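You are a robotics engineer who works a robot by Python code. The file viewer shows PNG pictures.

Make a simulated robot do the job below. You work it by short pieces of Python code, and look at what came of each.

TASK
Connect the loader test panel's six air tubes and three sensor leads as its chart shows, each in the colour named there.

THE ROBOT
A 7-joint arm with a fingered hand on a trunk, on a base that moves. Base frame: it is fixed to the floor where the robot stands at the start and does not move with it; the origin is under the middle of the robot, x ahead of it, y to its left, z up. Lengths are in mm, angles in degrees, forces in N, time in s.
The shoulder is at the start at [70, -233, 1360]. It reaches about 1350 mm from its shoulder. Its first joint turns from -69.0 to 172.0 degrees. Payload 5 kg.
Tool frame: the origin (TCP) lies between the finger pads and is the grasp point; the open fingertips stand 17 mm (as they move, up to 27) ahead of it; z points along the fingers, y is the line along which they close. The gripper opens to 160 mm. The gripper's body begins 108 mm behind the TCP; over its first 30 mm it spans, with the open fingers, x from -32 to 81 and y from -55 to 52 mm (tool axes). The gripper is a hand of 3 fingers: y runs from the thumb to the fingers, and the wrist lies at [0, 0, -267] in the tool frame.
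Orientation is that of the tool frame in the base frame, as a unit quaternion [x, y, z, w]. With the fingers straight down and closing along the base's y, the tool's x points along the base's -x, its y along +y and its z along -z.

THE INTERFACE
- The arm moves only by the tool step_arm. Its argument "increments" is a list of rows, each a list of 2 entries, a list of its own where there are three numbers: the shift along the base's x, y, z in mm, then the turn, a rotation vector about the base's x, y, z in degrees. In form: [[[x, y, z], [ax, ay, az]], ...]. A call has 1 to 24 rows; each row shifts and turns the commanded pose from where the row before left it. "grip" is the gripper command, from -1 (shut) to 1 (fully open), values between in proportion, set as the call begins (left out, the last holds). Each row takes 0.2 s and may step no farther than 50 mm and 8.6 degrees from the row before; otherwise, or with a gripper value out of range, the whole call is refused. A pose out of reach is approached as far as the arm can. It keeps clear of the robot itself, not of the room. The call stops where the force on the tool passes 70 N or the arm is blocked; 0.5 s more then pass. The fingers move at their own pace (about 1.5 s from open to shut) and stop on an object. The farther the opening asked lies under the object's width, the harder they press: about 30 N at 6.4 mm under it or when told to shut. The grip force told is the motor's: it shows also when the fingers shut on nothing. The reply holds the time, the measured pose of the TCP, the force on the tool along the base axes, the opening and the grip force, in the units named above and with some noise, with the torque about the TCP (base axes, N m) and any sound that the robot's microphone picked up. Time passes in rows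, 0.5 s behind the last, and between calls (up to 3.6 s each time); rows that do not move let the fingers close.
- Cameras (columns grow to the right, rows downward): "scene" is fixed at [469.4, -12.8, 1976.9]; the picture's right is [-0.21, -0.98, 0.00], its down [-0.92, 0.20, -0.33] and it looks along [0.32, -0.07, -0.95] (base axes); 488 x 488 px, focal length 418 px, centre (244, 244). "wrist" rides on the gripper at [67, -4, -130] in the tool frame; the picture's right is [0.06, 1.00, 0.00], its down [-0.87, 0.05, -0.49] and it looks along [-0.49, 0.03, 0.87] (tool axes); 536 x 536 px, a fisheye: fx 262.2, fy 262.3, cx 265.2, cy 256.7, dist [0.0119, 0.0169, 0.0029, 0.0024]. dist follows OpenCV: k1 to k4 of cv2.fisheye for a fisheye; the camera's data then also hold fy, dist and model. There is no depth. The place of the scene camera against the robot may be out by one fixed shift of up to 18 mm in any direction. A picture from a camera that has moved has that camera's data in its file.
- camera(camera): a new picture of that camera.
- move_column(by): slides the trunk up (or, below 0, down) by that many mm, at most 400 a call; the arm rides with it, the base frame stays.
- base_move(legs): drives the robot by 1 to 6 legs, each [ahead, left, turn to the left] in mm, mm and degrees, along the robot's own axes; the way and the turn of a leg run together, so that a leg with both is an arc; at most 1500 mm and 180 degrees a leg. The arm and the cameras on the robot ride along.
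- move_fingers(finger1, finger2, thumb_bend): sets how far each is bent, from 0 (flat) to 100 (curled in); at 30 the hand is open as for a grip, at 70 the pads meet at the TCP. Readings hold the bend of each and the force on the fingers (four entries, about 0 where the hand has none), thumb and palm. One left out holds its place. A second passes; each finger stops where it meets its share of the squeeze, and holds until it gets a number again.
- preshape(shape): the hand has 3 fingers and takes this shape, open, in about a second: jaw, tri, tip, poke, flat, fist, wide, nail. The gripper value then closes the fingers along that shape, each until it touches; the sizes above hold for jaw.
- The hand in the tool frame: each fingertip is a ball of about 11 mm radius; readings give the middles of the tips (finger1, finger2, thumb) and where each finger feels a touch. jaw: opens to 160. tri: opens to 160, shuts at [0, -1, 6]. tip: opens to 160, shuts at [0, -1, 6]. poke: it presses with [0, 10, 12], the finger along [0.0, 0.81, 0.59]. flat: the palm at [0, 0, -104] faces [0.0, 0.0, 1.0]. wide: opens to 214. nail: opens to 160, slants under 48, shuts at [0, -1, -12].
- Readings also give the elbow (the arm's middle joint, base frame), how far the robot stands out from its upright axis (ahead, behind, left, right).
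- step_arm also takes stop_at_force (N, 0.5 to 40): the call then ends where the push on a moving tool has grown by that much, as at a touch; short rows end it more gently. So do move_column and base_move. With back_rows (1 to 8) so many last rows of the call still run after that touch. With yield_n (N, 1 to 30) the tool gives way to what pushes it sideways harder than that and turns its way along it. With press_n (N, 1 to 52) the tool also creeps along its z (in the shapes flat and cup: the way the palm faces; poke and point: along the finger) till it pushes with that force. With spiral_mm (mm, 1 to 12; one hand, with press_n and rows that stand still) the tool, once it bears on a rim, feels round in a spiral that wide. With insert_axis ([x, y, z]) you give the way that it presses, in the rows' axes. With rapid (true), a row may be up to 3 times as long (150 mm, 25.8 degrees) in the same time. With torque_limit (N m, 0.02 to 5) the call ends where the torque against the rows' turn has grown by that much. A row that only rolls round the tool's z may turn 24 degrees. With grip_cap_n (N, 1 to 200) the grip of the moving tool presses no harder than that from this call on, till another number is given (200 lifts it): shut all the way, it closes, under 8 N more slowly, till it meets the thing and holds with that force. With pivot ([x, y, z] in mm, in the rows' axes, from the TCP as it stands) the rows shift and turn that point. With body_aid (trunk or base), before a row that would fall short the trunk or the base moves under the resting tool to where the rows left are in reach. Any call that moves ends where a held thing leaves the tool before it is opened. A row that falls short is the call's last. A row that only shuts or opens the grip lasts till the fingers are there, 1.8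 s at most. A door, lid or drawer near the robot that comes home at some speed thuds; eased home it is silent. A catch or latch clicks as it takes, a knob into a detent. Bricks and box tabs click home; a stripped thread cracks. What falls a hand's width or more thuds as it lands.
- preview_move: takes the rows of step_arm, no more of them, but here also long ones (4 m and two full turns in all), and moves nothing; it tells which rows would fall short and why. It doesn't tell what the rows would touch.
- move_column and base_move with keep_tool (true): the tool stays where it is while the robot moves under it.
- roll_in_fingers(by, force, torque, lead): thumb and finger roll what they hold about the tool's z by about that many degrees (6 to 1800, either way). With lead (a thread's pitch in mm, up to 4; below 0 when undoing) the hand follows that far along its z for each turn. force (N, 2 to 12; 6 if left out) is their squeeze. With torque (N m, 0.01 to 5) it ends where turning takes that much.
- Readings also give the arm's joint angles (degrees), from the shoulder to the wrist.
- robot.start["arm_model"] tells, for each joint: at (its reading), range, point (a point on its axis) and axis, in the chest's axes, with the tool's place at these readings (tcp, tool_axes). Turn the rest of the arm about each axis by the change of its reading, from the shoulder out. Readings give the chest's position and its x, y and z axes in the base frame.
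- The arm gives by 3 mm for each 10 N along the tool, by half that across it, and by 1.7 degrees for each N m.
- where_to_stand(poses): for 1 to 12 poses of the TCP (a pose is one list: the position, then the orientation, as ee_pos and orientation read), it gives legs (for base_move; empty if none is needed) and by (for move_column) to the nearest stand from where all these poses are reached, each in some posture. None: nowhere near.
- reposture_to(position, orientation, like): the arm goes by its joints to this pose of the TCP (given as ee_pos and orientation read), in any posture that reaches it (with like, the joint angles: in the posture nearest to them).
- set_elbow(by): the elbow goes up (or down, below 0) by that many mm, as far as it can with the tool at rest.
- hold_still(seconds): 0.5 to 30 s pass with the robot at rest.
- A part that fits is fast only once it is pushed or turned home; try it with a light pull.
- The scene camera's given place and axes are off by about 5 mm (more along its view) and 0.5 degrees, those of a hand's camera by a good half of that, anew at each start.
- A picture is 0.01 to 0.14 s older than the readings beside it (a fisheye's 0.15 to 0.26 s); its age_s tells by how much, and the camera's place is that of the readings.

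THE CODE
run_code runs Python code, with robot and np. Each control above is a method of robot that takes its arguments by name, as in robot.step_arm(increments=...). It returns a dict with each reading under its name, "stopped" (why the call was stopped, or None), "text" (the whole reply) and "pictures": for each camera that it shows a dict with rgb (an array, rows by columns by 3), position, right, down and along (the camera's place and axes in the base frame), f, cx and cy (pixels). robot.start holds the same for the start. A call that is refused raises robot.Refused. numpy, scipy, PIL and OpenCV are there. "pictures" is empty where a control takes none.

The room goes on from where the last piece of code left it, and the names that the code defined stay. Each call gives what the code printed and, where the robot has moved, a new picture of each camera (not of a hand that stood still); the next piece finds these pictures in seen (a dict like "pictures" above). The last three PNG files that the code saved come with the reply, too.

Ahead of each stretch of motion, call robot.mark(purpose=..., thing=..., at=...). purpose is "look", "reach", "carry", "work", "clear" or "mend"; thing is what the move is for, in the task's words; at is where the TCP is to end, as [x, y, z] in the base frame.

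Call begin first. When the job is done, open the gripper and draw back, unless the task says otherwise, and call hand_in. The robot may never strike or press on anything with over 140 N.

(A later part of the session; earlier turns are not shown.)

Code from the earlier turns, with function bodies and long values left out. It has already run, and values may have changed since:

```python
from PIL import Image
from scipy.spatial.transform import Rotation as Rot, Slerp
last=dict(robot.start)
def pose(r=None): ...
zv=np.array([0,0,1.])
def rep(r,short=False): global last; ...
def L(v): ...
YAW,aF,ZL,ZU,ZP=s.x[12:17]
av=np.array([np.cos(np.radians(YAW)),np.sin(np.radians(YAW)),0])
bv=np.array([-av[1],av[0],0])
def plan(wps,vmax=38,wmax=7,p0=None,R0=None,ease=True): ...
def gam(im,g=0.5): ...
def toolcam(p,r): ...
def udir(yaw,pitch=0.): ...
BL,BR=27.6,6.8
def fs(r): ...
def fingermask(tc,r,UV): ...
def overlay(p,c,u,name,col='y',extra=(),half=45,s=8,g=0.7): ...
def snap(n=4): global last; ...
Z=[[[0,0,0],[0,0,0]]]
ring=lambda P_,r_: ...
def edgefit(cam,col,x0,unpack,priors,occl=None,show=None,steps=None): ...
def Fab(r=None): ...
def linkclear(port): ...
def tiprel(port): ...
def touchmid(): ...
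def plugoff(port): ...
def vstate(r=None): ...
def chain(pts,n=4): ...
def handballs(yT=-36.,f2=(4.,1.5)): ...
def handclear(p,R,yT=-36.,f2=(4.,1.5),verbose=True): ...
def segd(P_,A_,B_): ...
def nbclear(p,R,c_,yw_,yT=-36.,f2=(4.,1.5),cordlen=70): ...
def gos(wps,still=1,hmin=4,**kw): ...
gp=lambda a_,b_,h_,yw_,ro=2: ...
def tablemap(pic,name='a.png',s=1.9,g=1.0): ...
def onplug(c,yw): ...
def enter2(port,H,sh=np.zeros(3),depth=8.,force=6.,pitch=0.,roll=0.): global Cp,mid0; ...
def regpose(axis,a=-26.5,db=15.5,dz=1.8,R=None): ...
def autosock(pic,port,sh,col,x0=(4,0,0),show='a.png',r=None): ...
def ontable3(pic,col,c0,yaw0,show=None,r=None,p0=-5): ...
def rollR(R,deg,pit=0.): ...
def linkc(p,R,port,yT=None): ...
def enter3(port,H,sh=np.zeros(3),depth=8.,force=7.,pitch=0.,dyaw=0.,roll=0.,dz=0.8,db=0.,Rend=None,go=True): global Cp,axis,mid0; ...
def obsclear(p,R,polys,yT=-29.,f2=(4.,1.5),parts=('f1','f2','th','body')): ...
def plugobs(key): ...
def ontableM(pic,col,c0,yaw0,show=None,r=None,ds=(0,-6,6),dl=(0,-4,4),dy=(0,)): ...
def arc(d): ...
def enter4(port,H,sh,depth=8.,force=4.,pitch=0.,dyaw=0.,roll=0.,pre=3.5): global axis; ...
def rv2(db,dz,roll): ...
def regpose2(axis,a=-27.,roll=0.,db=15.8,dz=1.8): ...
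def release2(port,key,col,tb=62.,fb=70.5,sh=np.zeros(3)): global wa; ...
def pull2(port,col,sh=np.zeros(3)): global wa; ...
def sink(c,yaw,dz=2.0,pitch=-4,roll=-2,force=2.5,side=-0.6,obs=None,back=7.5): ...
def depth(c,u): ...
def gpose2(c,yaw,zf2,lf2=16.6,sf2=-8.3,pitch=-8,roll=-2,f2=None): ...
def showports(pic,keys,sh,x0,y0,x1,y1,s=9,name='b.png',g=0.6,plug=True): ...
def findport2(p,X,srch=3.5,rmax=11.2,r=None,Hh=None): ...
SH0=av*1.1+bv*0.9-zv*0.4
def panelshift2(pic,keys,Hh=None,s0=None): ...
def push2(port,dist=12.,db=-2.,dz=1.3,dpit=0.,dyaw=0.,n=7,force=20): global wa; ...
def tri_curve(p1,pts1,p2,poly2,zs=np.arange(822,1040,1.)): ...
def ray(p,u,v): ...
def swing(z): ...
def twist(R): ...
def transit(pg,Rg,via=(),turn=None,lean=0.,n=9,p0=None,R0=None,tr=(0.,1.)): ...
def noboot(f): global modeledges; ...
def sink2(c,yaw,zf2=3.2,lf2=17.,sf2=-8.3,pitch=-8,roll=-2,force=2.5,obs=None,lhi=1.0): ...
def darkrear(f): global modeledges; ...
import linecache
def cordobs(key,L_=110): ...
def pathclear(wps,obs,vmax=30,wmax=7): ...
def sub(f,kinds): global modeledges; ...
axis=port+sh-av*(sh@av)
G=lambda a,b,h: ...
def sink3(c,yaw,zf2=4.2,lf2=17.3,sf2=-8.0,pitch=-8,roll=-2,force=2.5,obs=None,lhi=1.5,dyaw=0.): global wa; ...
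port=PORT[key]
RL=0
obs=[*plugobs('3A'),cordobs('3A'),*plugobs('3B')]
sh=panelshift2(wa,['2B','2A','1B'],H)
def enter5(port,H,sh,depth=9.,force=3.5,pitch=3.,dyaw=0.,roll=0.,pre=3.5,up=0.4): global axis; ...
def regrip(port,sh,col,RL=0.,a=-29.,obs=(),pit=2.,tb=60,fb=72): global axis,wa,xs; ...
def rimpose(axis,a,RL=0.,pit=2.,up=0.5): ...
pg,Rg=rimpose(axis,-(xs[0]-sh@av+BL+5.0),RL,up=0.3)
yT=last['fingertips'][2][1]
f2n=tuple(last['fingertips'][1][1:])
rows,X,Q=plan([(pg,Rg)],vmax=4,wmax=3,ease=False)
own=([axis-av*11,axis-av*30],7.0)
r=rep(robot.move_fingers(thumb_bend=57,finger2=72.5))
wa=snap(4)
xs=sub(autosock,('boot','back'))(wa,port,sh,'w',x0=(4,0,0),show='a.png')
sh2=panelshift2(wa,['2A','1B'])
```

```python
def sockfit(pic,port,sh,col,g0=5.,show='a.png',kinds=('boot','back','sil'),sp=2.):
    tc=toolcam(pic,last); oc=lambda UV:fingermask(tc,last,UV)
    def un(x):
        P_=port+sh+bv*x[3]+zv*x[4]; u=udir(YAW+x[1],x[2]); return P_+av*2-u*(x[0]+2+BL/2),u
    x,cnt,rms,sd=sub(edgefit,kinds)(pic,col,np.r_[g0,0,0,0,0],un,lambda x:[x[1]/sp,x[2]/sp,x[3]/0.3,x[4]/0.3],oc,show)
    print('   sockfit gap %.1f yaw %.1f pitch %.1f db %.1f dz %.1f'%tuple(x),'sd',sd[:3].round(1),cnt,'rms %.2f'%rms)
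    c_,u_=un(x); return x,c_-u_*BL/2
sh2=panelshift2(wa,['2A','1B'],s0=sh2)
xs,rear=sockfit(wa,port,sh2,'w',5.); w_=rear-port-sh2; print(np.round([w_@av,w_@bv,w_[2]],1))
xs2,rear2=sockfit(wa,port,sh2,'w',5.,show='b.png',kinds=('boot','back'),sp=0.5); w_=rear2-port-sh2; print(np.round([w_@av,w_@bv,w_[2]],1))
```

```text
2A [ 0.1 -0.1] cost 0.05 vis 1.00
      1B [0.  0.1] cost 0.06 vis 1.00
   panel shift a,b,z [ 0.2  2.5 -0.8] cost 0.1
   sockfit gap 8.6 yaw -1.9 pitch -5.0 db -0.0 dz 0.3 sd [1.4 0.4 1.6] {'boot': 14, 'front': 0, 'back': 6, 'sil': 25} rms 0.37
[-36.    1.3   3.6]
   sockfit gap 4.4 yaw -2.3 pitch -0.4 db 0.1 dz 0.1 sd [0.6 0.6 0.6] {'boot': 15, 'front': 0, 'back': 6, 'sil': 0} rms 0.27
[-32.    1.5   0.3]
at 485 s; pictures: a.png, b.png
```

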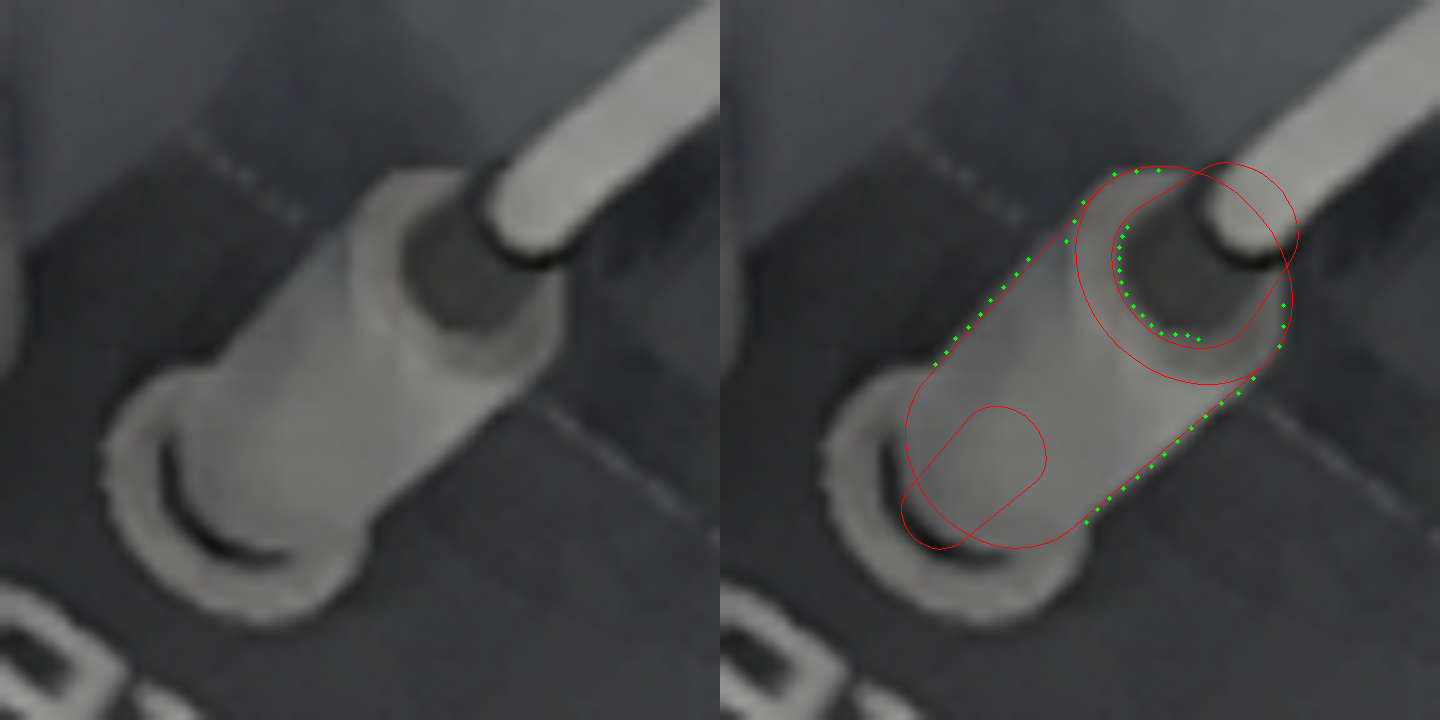

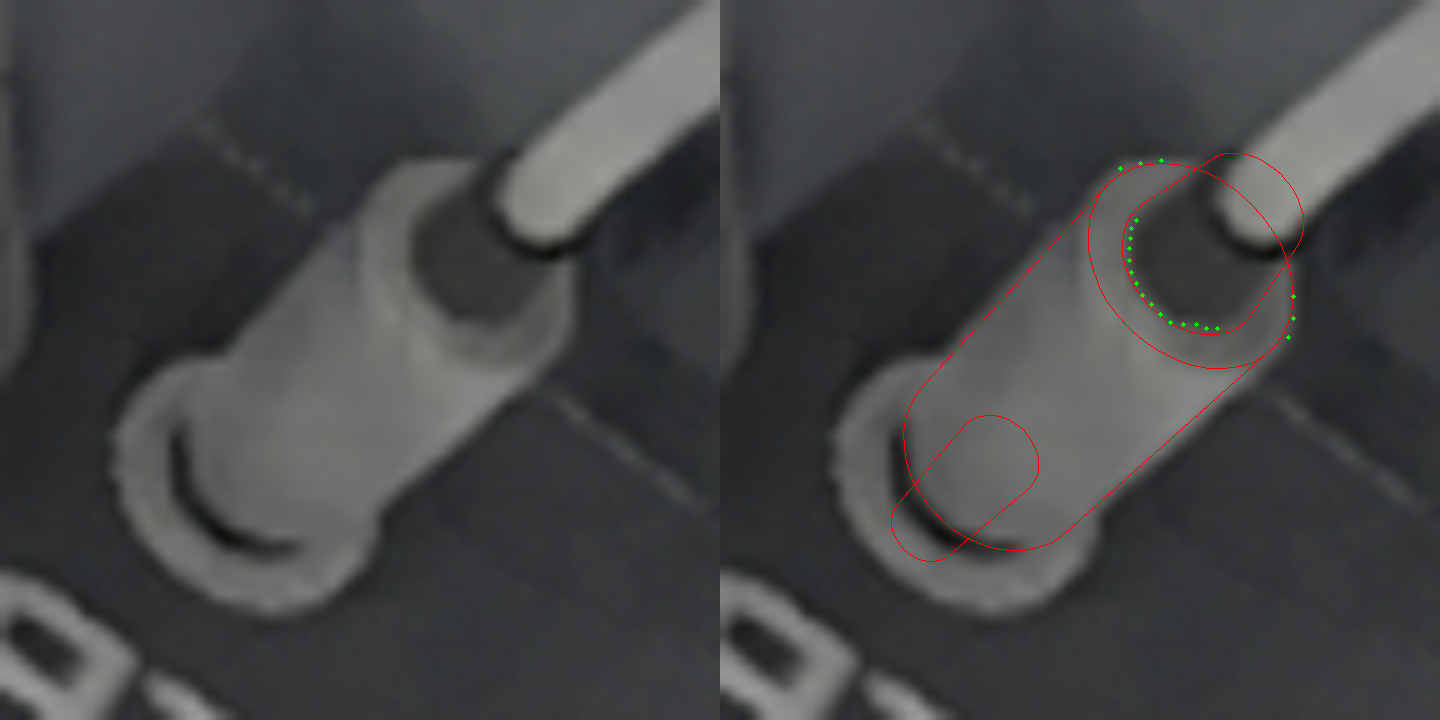

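```python
sh=sh2; axis=port+sh
F2R=np.array([-15,-2.8,-4.8]); THR=np.array([0,-25.5,5.8])
pg,Rg=rimpose(axis+bv*0.7,-35.7,RL,up=1.3); p,R=pose(); print(np.round([(pg-p)@av,(pg-p)@bv,(pg-p)[2]],1),Rot.from_matrix(Rg@R.T).as_rotvec(degrees=True).round(1))
rows,X,Q=plan([(pg,Rg)],vmax=3.5,wmax=3,ease=False)
r=rep(robot.step_arm(increments=rows+Z*2,stop_at_force=4)); fs(r)
wa=snap(3); sh=panelshift2(wa,['2A','1B'],s0=sh); axis=port+sh; p,R=pose(); w_=p+R@((F2R+THR)/2)-axis; print('mid',np.round([w_@av,w_@bv,w_[2]],1)); tiprel(axis)
xs2,rear2=sockfit(wa,port,sh,'w',5.,show='b.png',kinds=('boot','back'),sp=1); w_=rear2-axis; print(np.round([w_@av,w_@bv,w_[2]],1))
```

```text
[0.2 6.6 5.8] [ 0.2  0.1 -2.4]
ee_pos [928.6, -51.8, 869.6] | contact_force [0.1, 0.3, -0.2] | moment [-0.04, 0.02, 0.02] | opening 45.2 | grip_force 0.1 | joint angles [44.0, 4.3, -31.9, 53.4, -24.6, -81.1, -61.2] | elbow [385.5, -192.7, 1163.5]  
     ['mean force: [0.08, 0.1, -0.24]', "joints allow a turn about the tool's z of: [220.0, -210.0]"]
   tips [[14.8, 15.4, -10.0], [-15.3, 5.7, 2.8], [1.1, -40.3, 3.6]] [72.0, 72.0, 55.0] ff [0.0, 0.0, 0.1, 0.0, 0.1, 0.1] dist 48.8
      2A [-1.8  0.4] cost 0.09 vis 1.00
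      1B [-2.5  0.3] cost 0.05 vis 1.00
   panel shift a,b,z [ 1.3  1.  -1.3] cost 2.4
mid [-34.8   1.3   0.6]
    f2 [-35.8  21.4  -6.9] th [-30.2 -25.6   5.1]
   sockfit gap 4.3 yaw -2.2 pitch -0.4 db 0.1 dz 0.0 sd [0.8 0.6 1. ] {'boot': 17, 'front': 0, 'back': 4, 'sil': 0} rms 0.32
[-31.9   1.4   0.2]
at 486 s; pictures: scene, wrist, b.png
```

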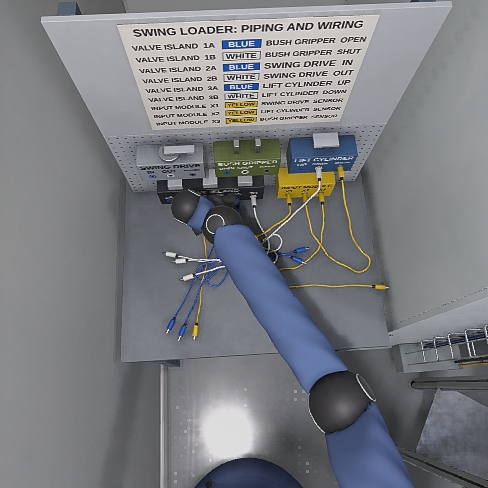

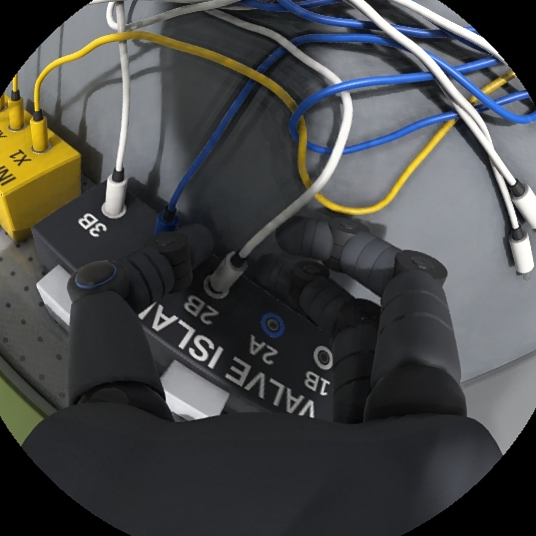

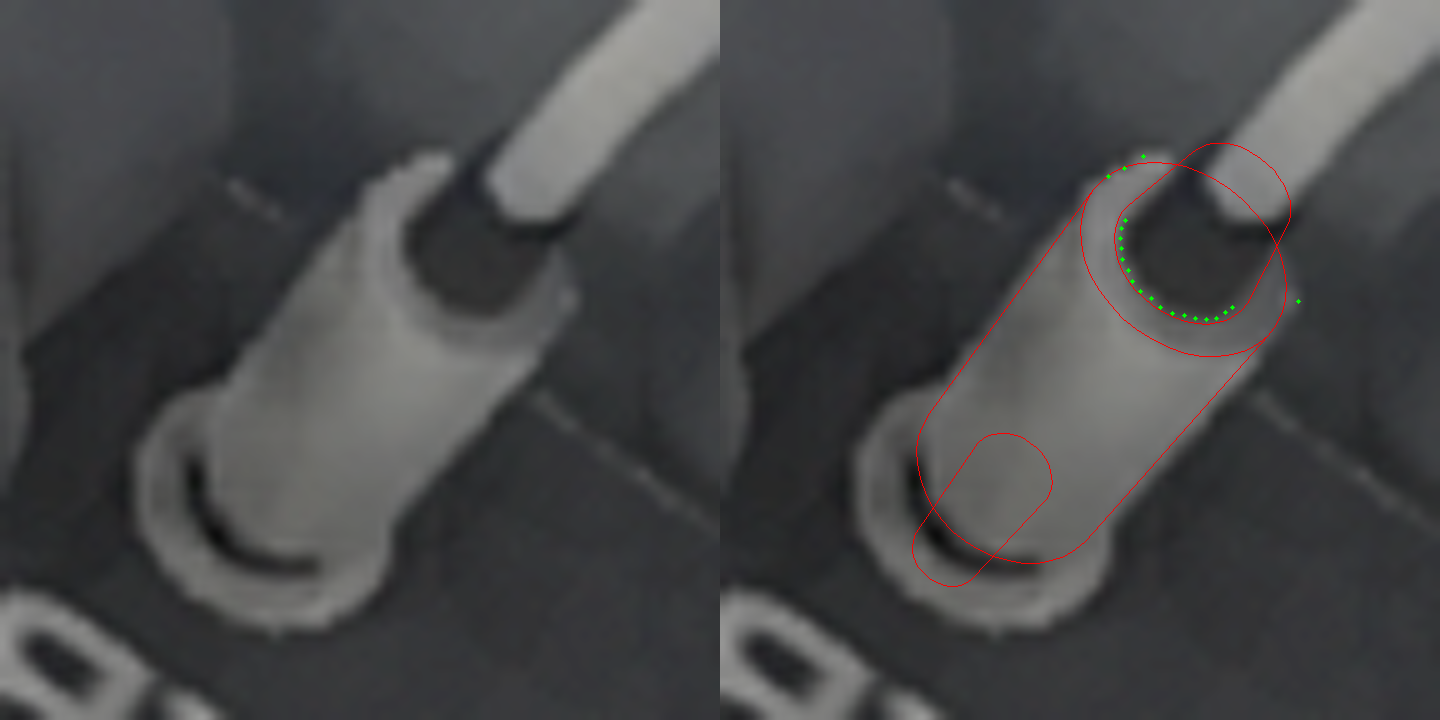

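```python
r=rep(robot.move_fingers(thumb_bend=64,finger2=77)); fs(r); F=Fab(r); vstate()
wa=snap(2); sh=panelshift2(wa,['2A','1B'],s0=sh); axis=port+sh; tiprel(axis)
overlay(wa,port+sh-av*(BL/2+4),av,'a.png','w',extra=[ring(port+sh,9.6)],half=40,s=9,g=0.55)
```

```text
ee_pos [929.0, -51.9, 869.1] | contact_force [1.9, 0.7, 0.5] | moment [-0.02, 0.03, 0.0] | opening 31.2 | grip_force 14.8 | joint angles [44.1, 4.3, -31.9, 53.4, -24.6, -81.1, -61.2] | elbow [385.5, -192.7, 1163.5]  
     ['mean force: [0.75, -0.03, -0.11]', 'touch: [-, [-12.1, -8.3, -3.7], [-4.5, -20.7, -1.6]]']
   tips [[14.8, 15.4, -10.0], [-14.3, -0.9, -4.0], [0.7, -23.8, 6.1]] [72.0, 76.0, 65.0] ff [0.0, 15.3, 0.0, 0.0, 15.3, 0.0] dist 29.2
   F mean a,b,z [ 0.7  0.1 -0.1] now [1.8 1.  0.5]
   dist 29.2  f2 touch offset [ 2.2 -7.4  0.3] 7.7  thumb offset [-5.2  3.1 -7.7]
      2A [ 0.  -0.3] cost 0.12 vis 1.00
      1B [-0.3 -0.3] cost 0.09 vis 1.00
   panel shift a,b,z [ 1.5  0.9 -1.7] cost 0.3
    f2 [-35.8  16.8   1.3] th [-35.8 -12.1  -2.9] touch-f2 [-34.5   9.4   3.2] touch-th [-35.1  -5.3   4.1]
at 488 s; pictures: scene, wrist, a.png
```

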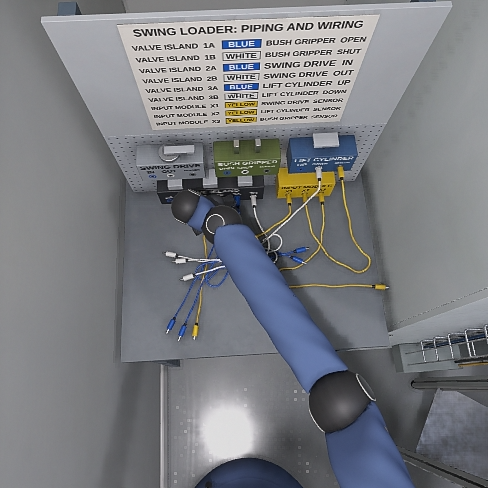

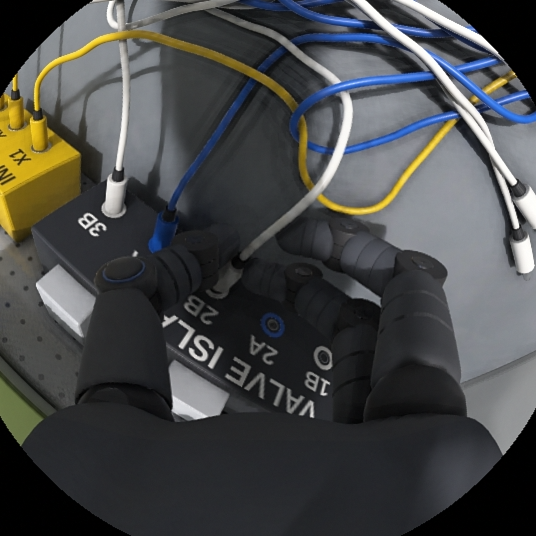

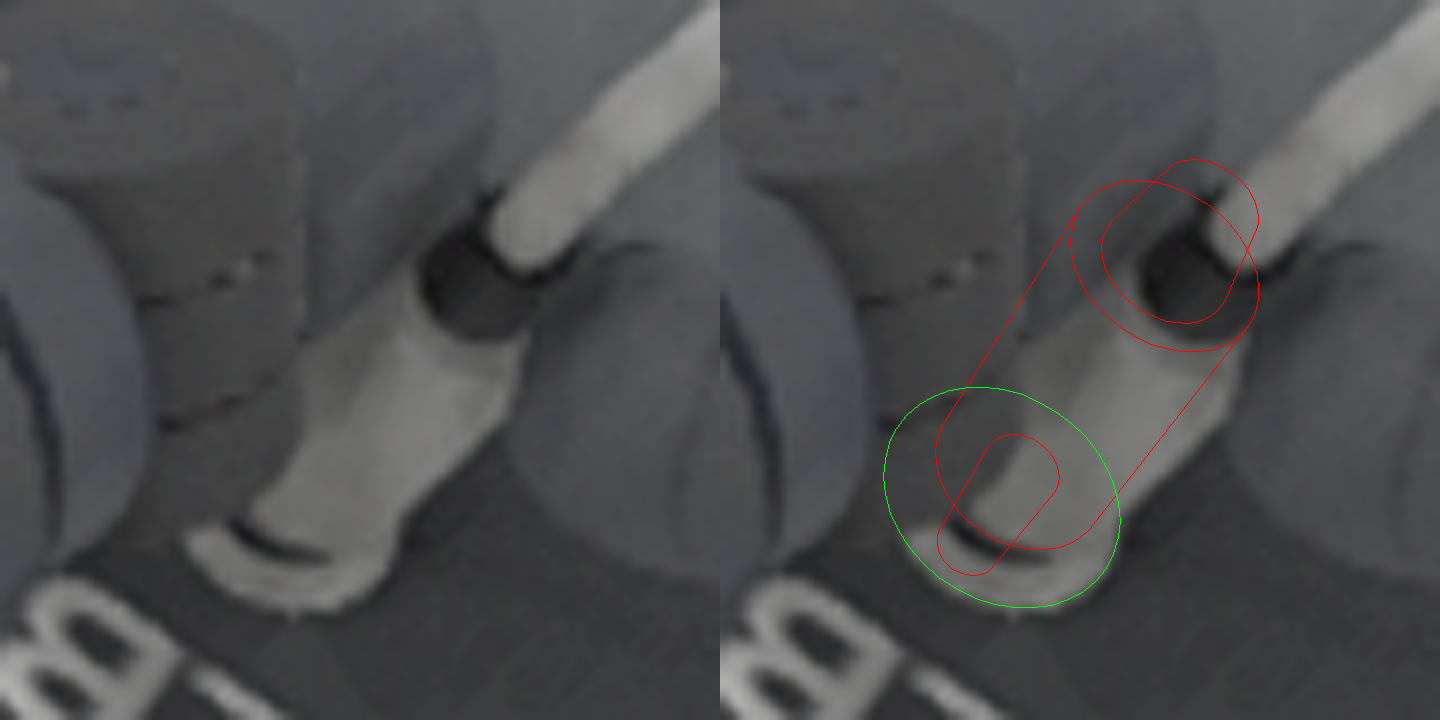

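```python
robot.mark(purpose='work',thing='white tube end home into VALVE ISLAND 2B',at=L(pose()[0]+av*9-bv*3-zv*2))
rows=[[L((-bv*2.0-zv*2.2+av*2.0)/2),[0,0,0]]]*2+[[L((av*12-bv*1.8+zv*0.6)/6),[0,0,0]]]*6+Z*2
r=rep(robot.step_arm(increments=rows,stop_at_force=20)); fs(r); F=Fab(r); vstate()
wa=snap(2); sh=panelshift2(wa,['2A','1B'],s0=sh); axis=port+sh; tiprel(axis); print(linkclear(port))
overlay(wa,port+sh-av*(BL/2),av,'a.png','w',extra=[ring(port+sh,9.6)],half=40,s=9,g=0.55)
```

```text
ee_pos [940.3, -54.2, 866.6] | contact_force [0.9, 5.0, 0.0] | moment [0.02, 0.09, 0.11] | opening 33.4 | grip_force 9.9 | joint angles [45.4, 4.1, -32.2, 50.6, -24.4, -79.5, -61.7] | elbow [395.8, -188.8, 1171.9] | STOP stopped in row 10: the held thing left the tool; the commanded pose is now the measured one
     ['mean force: [-2.44, 0.99, -0.52]', 'touch: [-, [-12.2, -9.7, -5.2], [-5.3, -21.7, -2.6]]', "joints allow a turn about the tool's z of: [230.0, -210.0]", 'stopped in row 10: the held thing left the tool; the commanded pose is now the measured one']
   tips [[14.8, 15.4, -10.0], [-14.4, -3.2, -4.5], [0.6, -27.5, 4.1]] [72.0, 77.0, 62.0] ff [0.1, 12.1, 0.1, 0.0, 7.7, 0.0] dist 29.8
   F mean a,b,z [-2.6  0.6 -0.5] now [0.2 5.1 0. ]
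   dist 29.8  f2 touch offset [ 2.2 -6.5 -0.7] 6.9  thumb offset [-5.9  5.8 -6.7]
      2A [ 0.4 -0.4] cost 0.14 vis 0.95
   panel shift a,b,z [ 1.3  1.2 -1.9] cost 0.1
    f2 [-23.   12.7   1.1] th [-22.8 -17.1  -1.2] touch-f2 [-22.4   6.3   3.5] touch-th [-22.3  -7.8   4. ]
11.720684465332353
at 490 s; pictures: scene, wrist, a.png
```

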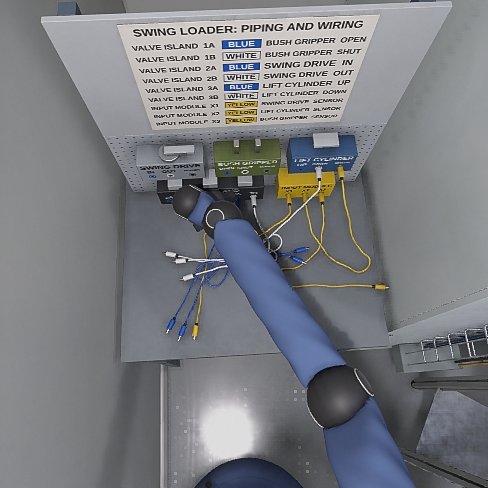

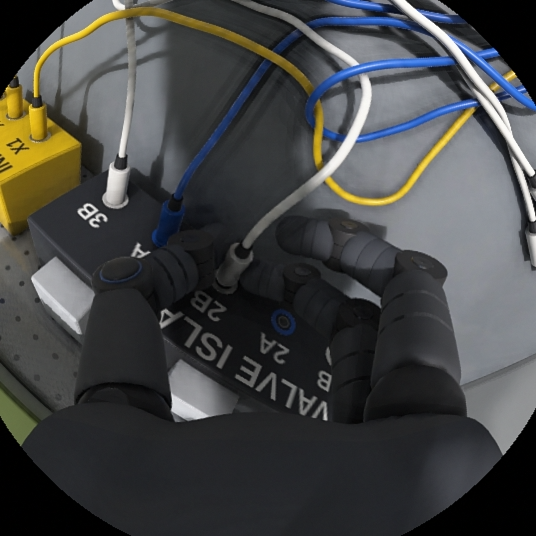

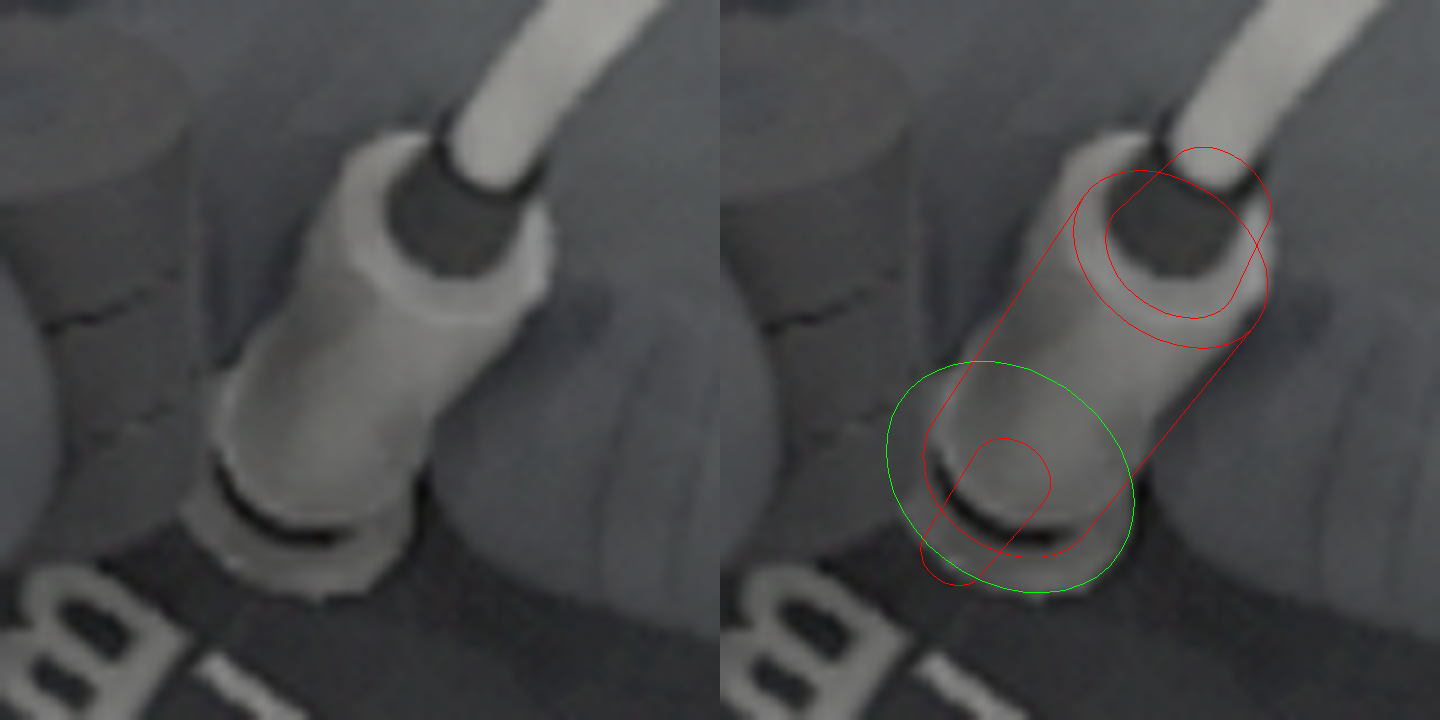

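```python
import re
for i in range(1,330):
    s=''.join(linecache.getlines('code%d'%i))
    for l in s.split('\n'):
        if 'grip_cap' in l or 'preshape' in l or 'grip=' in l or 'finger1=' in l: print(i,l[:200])
wa=snap(6); sh=panelshift2(wa,['2A'],s0=sh)
xs,rear=sockfit(wa,port,sh,'w',4.,kinds=('boot','back'),sp=8); w_=rear-port-sh; print(np.round([w_@av,w_@bv,w_[2]],1))
Image.fromarray(gam(wa['rgb'],0.55)[150:370,90:350]).resize((1300,1100),Image.BICUBIC).save('b.png')
```

```text
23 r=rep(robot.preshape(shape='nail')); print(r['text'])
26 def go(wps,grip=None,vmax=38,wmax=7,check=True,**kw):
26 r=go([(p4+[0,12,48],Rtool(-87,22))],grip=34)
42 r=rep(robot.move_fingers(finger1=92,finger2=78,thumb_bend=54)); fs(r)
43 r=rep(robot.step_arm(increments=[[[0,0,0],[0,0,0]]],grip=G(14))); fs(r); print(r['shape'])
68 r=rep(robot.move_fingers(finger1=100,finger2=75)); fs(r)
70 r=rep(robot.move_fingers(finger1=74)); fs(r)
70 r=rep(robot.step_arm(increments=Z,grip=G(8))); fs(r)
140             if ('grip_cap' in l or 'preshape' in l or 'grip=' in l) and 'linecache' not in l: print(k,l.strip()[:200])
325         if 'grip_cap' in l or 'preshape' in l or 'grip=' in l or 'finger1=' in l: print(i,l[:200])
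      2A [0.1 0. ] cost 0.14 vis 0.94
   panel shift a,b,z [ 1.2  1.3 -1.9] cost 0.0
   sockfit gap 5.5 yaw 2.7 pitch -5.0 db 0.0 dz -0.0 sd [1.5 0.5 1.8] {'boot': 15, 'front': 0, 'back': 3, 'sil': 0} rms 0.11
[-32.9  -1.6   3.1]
at 490 s; pictures: a.png, b.png
```

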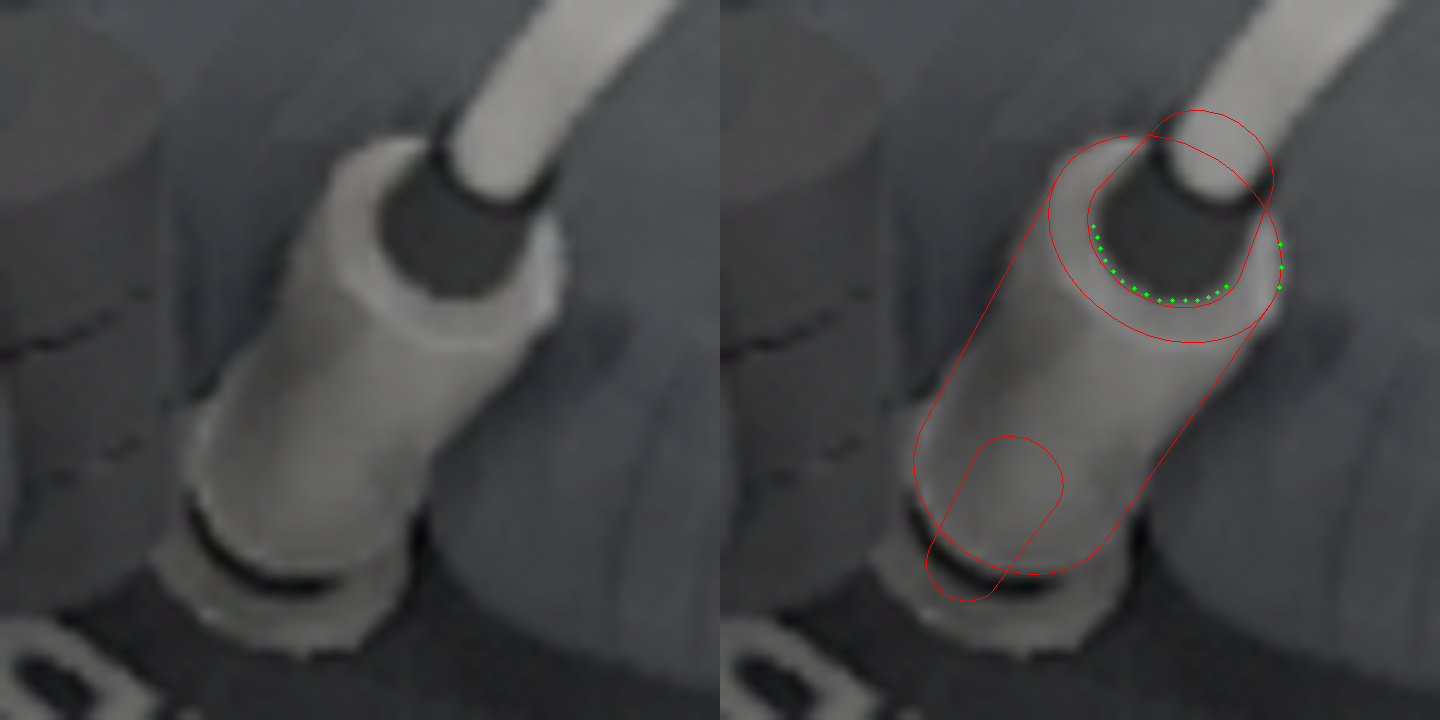

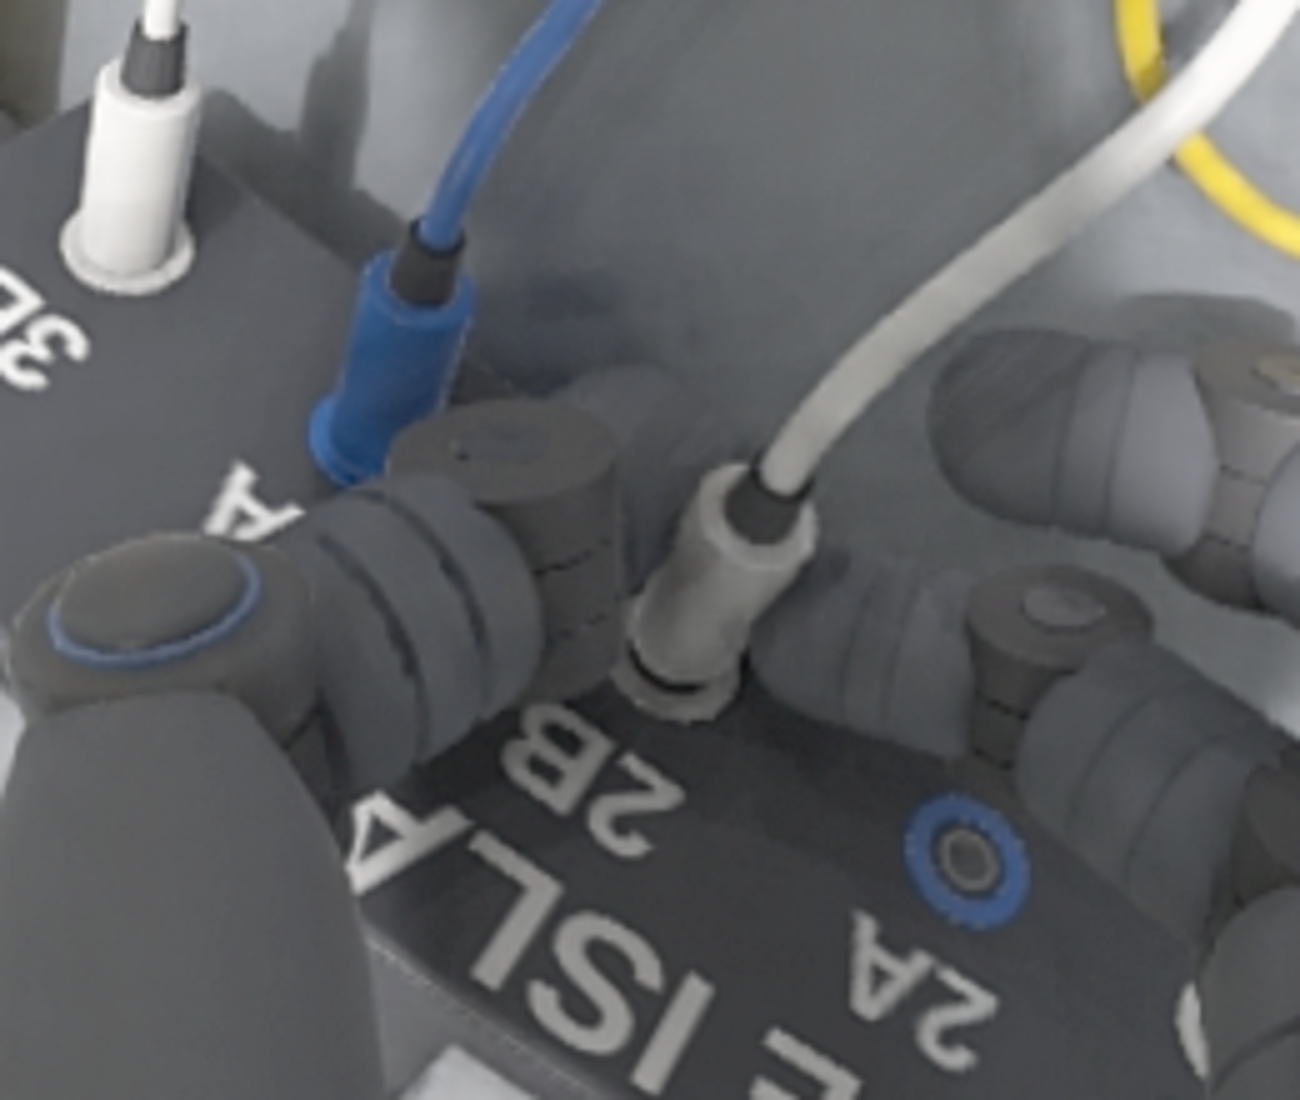

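```python
robot.mark(purpose='mend',thing='grip on the white plug in 2B',at=L(pose()[0]-av*7+zv*3))
r=rep(robot.move_fingers(thumb_bend=59,finger2=72.5)); fs(r); Fab(r)
wa=snap(4); sh=panelshift2(wa,['2A','1B'],s0=SH0); axis=port+sh; tiprel(axis)
xs,rear=sockfit(wa,port,sh,'w',5.,kinds=('boot','back'),sp=4); w_=rear-axis; print(np.round([w_@av,w_@bv,w_[2]],1))
pg,Rg=regpose2(axis+zv*1.2-bv*0.5,-30.,0); p,R=pose(); print(np.round([(pg-p)@av,(pg-p)@bv,(pg-p)[2]],1),Rot.from_matrix(Rg@R.T).as_rotvec(degrees=True).round(1))
```

```text
ee_pos [940.7, -57.6, 868.1] | contact_force [0.1, -0.1, -0.5] | moment [0.0, 0.01, -0.01] | opening 38.6 | grip_force 0.0 | joint angles [45.4, 4.2, -32.2, 50.8, -24.4, -79.6, -61.6] | elbow [391.9, -192.2, 1167.5]  
     ['mean force: [0.1, 1.19, -0.24]']
   tips [[14.8, 15.4, -10.0], [-15.4, 6.7, 3.3], [0.3, -32.5, 3.8]] [72.0, 72.0, 59.0] ff [0.0, 0.1, 0.0, 0.0, 0.0, 0.0] dist 42.2
   F mean a,b,z [-0.1  1.2 -0.2] now [ 0.1 -0.1 -0.5]
      2A [-0.4  0.1] cost 0.11 vis 1.00
   panel shift a,b,z [ 1.2  0.6 -0.4] cost 0.1
    f2 [-23.   18.2  -8.9] th [-19.8 -22.7   1.2]
   sockfit gap 5.1 yaw -2.2 pitch 1.3 db 0.0 dz -0.0 sd [1.1 0.5 1.7] {'boot': 17, 'front': 0, 'back': 3, 'sil': 0} rms 0.17
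[-32.7   1.3  -0.8]
[-7.9  2.8  1.6] [0.3 1.1 5.9]
at 491 s; pictures: scene, wrist, a.png
```

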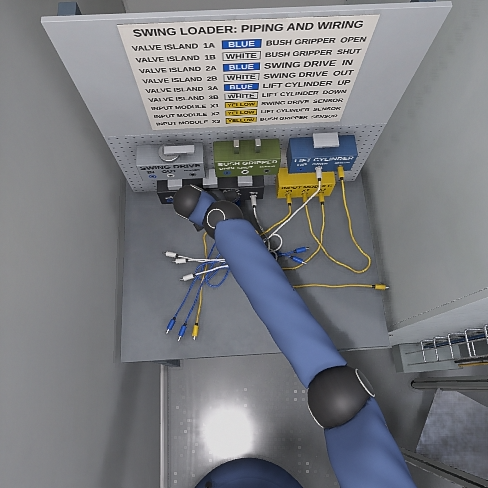

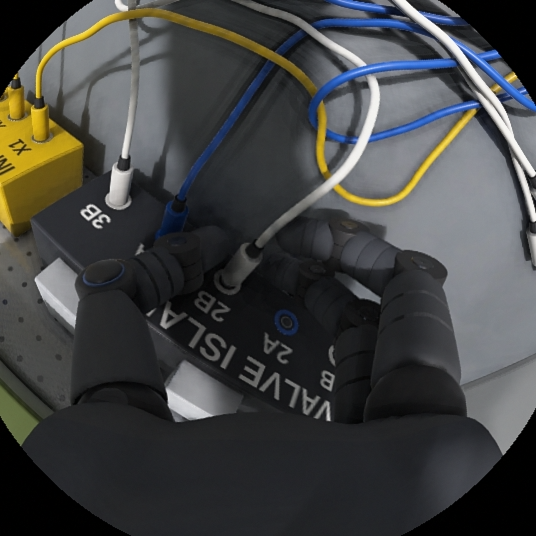

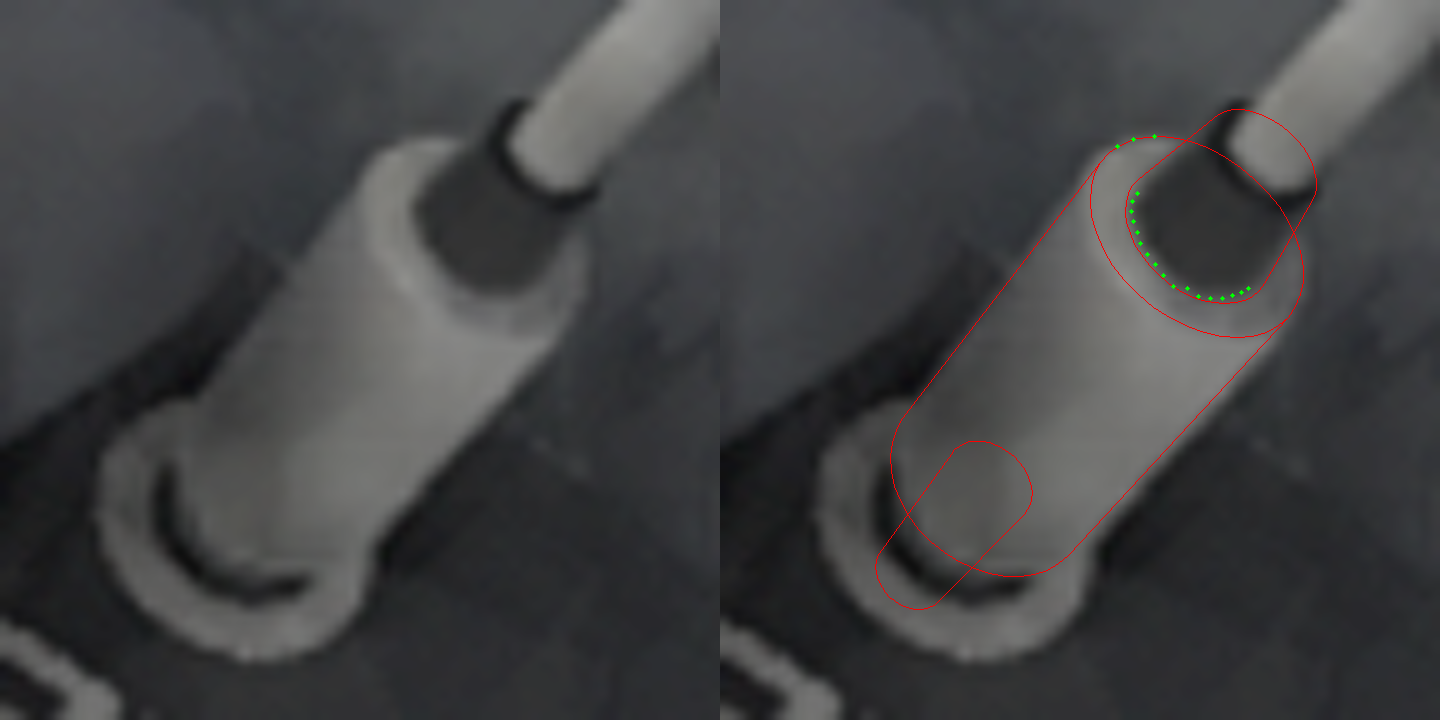

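```python
rows,X,Q=plan([(pg,Rg)],vmax=3.5,wmax=3,ease=False)
r=rep(robot.step_arm(increments=rows+Z,stop_at_force=4)); fs(r); tiprel(axis)
assert not r['stopped']
r=rep(robot.move_fingers(thumb_bend=62,finger2=77)); fs(r); Fab(r); tiprel(axis)
r=rep(robot.move_fingers(thumb_bend=65.5,finger2=80)); fs(r); F=Fab(r); vstate(); tiprel(axis)
def look(keys,col,g0=5.):
    global wa,sh,axis,xs
    wa=snap(3); sh=panelshift2(wa,keys,s0=SH0); axis=port+sh; tiprel(axis); o=plugoff(axis)
    xs,rear=sockfit(wa,port,sh,col,g0,kinds=('boot','back'),sp=6); w_=rear-axis; print('   rear',np.round([w_@av,w_@bv,w_[2]],1),'link %.1f'%linkclear(port)); return o
o=look(['2A','1B'],'w')
```

```text
ee_pos [933.0, -51.6, 868.4] | contact_force [-0.1, -0.1, -0.9] | moment [0.01, -0.01, 0.02] | opening 39.6 | grip_force 0.1 | joint angles [44.3, 4.6, -30.5, 53.0, -28.5, -79.3, -64.4] | elbow [386.2, -196.5, 1162.1]  
     ["joints allow a turn about the tool's z of: [220.0, -210.0]"]
   tips [[14.8, 15.4, -10.0], [-15.0, 6.3, 2.8], [0.4, -33.7, 5.2]] [72.0, 72.0, 59.0] ff [0.0, 0.0, 0.1, 0.1, 0.0, 0.1] dist 42.9
    f2 [-35.3  23.2  -7.4] th [-26.5 -18.    1. ]
ee_pos [933.4, -51.8, 868.5] | contact_force [-0.5, -0.2, -1.4] | moment [0.05, 0.05, -0.01] | opening 34.9 | grip_force 12.6 | joint angles [44.3, 4.5, -30.3, 52.9, -28.6, -79.4, -64.5] | elbow [386.4, -195.3, 1164.4]  
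     ['mean force: [0.07, -0.34, -0.14]', 'touch: [-, [-10.4, -11.1, -5.0], [-6.2, -22.8, 0.8]]']
   tips [[14.8, 15.4, -10.0], [-15.3, -5.2, -5.4], [0.8, -28.6, 5.1]] [72.0, 78.0, 61.0] ff [0.1, 11.5, 0.0, 0.0, 12.6, 0.0] dist 30.3
   F mean a,b,z [ 0.1 -0.3 -0.1] now [-0.5 -0.3 -1.4]
    f2 [-31.3  15.5   4.2] th [-29.  -14.3  -0.6] touch-f2 [-32.1   7.9   4.9] touch-th [-27.7  -4.9   2.7]
ee_pos [933.6, -52.0, 869.5] | contact_force [0.4, -2.8, -0.6] | moment [-0.01, 0.09, -0.15] | opening 33.4 | grip_force 15.5 | joint angles [44.4, 4.5, -30.4, 52.8, -28.5, -79.5, -64.4] | elbow [384.9, -196.4, 1162.7]  
     ['mean force: [-0.22, -1.39, -0.29]', 'touch: [-, [-10.3, -9.0, -4.9], [-6.1, -22.6, 1.1]]']
   tips [[14.8, 15.4, -10.0], [-15.2, -3.8, -8.1], [-0.4, -26.2, 7.4]] [72.0, 78.0, 64.0] ff [0.1, 15.0, 0.0, 0.1, 16.8, 0.0] dist 31.0
   F mean a,b,z [-0.  -1.4 -0.3] now [ 0.8 -2.7 -0.6]
   dist 31.0  f2 touch offset [ 4.9 -5.2  3.2] 7.8  thumb offset [-5.7  3.6 -6.3]
    f2 [-32.7  16.9   7.2] th [-28.4 -12.3  -2.3] touch-f2 [-33.    9.3   5.1] touch-th [-27.6  -5.    3.3]
      2A [ 0.4 -1.7] cost 0.10 vis 1.00
      1B [ 0.8 -1.6] cost 0.10 vis 1.00
   panel shift a,b,z [ 0.2  1.  -1.3] cost 0.8
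    f2 [-31.4  16.2   6.8] th [-27.1 -13.   -2.6] touch-f2 [-31.7   8.7   4.8] touch-th [-26.3  -5.7   3. ]
   touch mid rel. axis [-29.    1.5   3.9]
   sockfit gap 1.1 yaw -3.5 pitch -0.4 db 0.0 dz 0.0 sd [3.6 1.1 5.7] {'boot': 13, 'front': 0, 'back': 0, 'sil': 0} rms 0.07
   rear [-28.6   1.9   0.2] link 16.7
at 495 s; pictures: scene, wrist, a.png
```

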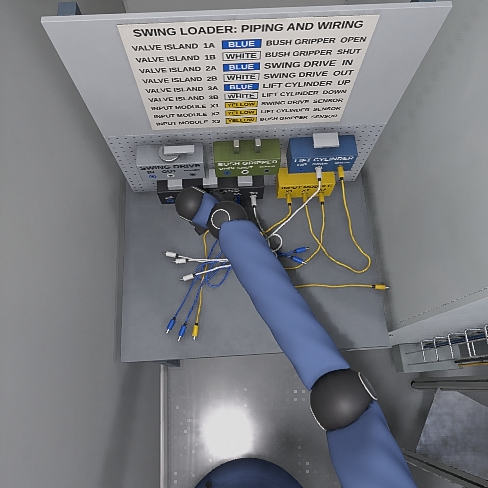

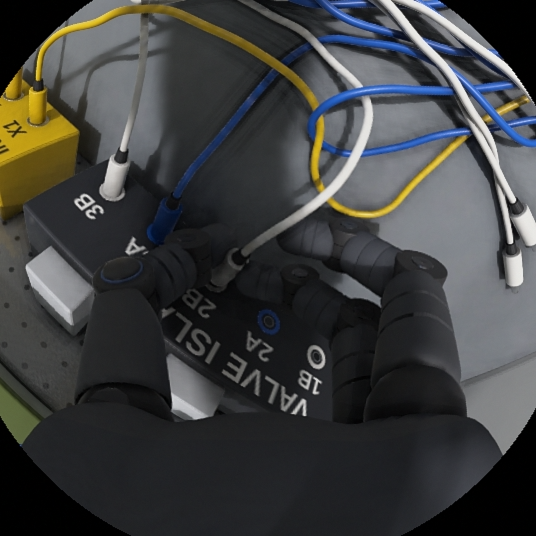

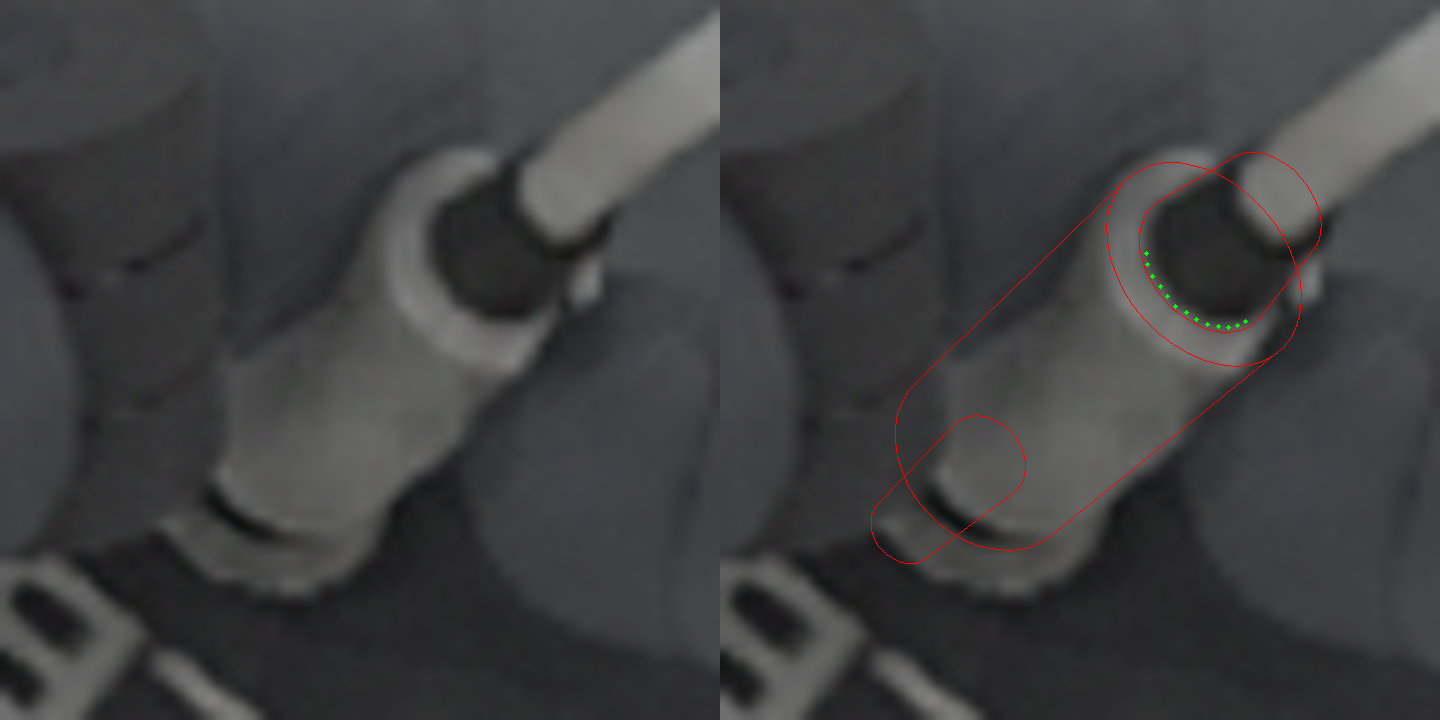

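```python
r=rep(robot.step_arm(increments=[[L((-bv*2.2-zv*2.6+av*1.0)/2),[0,0,0]]]*2+Z*2)); fs(r); F=Fab(r); vstate()
o=look(['2A','1B'],'w')
```

```text
ee_pos [933.7, -53.5, 867.9] | contact_force [-0.7, 1.6, -0.2] | moment [-0.03, -0.01, -0.01] | opening 32.8 | grip_force 15.8 | joint angles [44.3, 4.7, -30.5, 52.8, -28.6, -79.1, -64.5] | elbow [389.2, -199.4, 1161.6]  
     ['mean force: [-0.62, 0.72, -0.09]', 'touch: [-, [-9.8, -11.0, -3.9], [-4.2, -22.2, -0.1]]', "joints allow a turn about the tool's z of: [220.0, -210.0]"]
   tips [[14.8, 15.4, -10.0], [-14.8, -3.8, -9.0], [-0.4, -26.2, 7.4]] [72.0, 78.0, 64.0] ff [0.1, 17.0, 0.1, 0.0, 14.0, 0.1] dist 31.3
   F mean a,b,z [-0.7  0.6 -0.1] now [-0.9  1.5 -0.2]
   dist 31.3  f2 touch offset [ 5.  -7.2  5.1] 10.1  thumb offset [-3.8  4.  -7.5]
      2A [ 0.2 -2.2] cost 0.10 vis 1.00
      1B [ 0.5 -2. ] cost 0.07 vis 1.00
   panel shift a,b,z [ 0.1  0.6 -1.7] cost 1.5
    f2 [-32.2  14.    5.9] th [-27.1 -15.1  -4.4] touch-f2 [-30.9   4.4   2.7] touch-th [-28.5  -8.4   1.9]
   touch mid rel. axis [-29.7  -2.    2.3]
   sockfit gap 2.4 yaw 1.1 pitch -0.2 db 0.0 dz 0.0 sd [3.9 0.8 5.9] {'boot': 12, 'front': 0, 'back': 0, 'sil': 0} rms 0.08
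   rear [-30.   -0.6   0.1] link 16.9
at 497 s; pictures: scene, wrist, a.png
```

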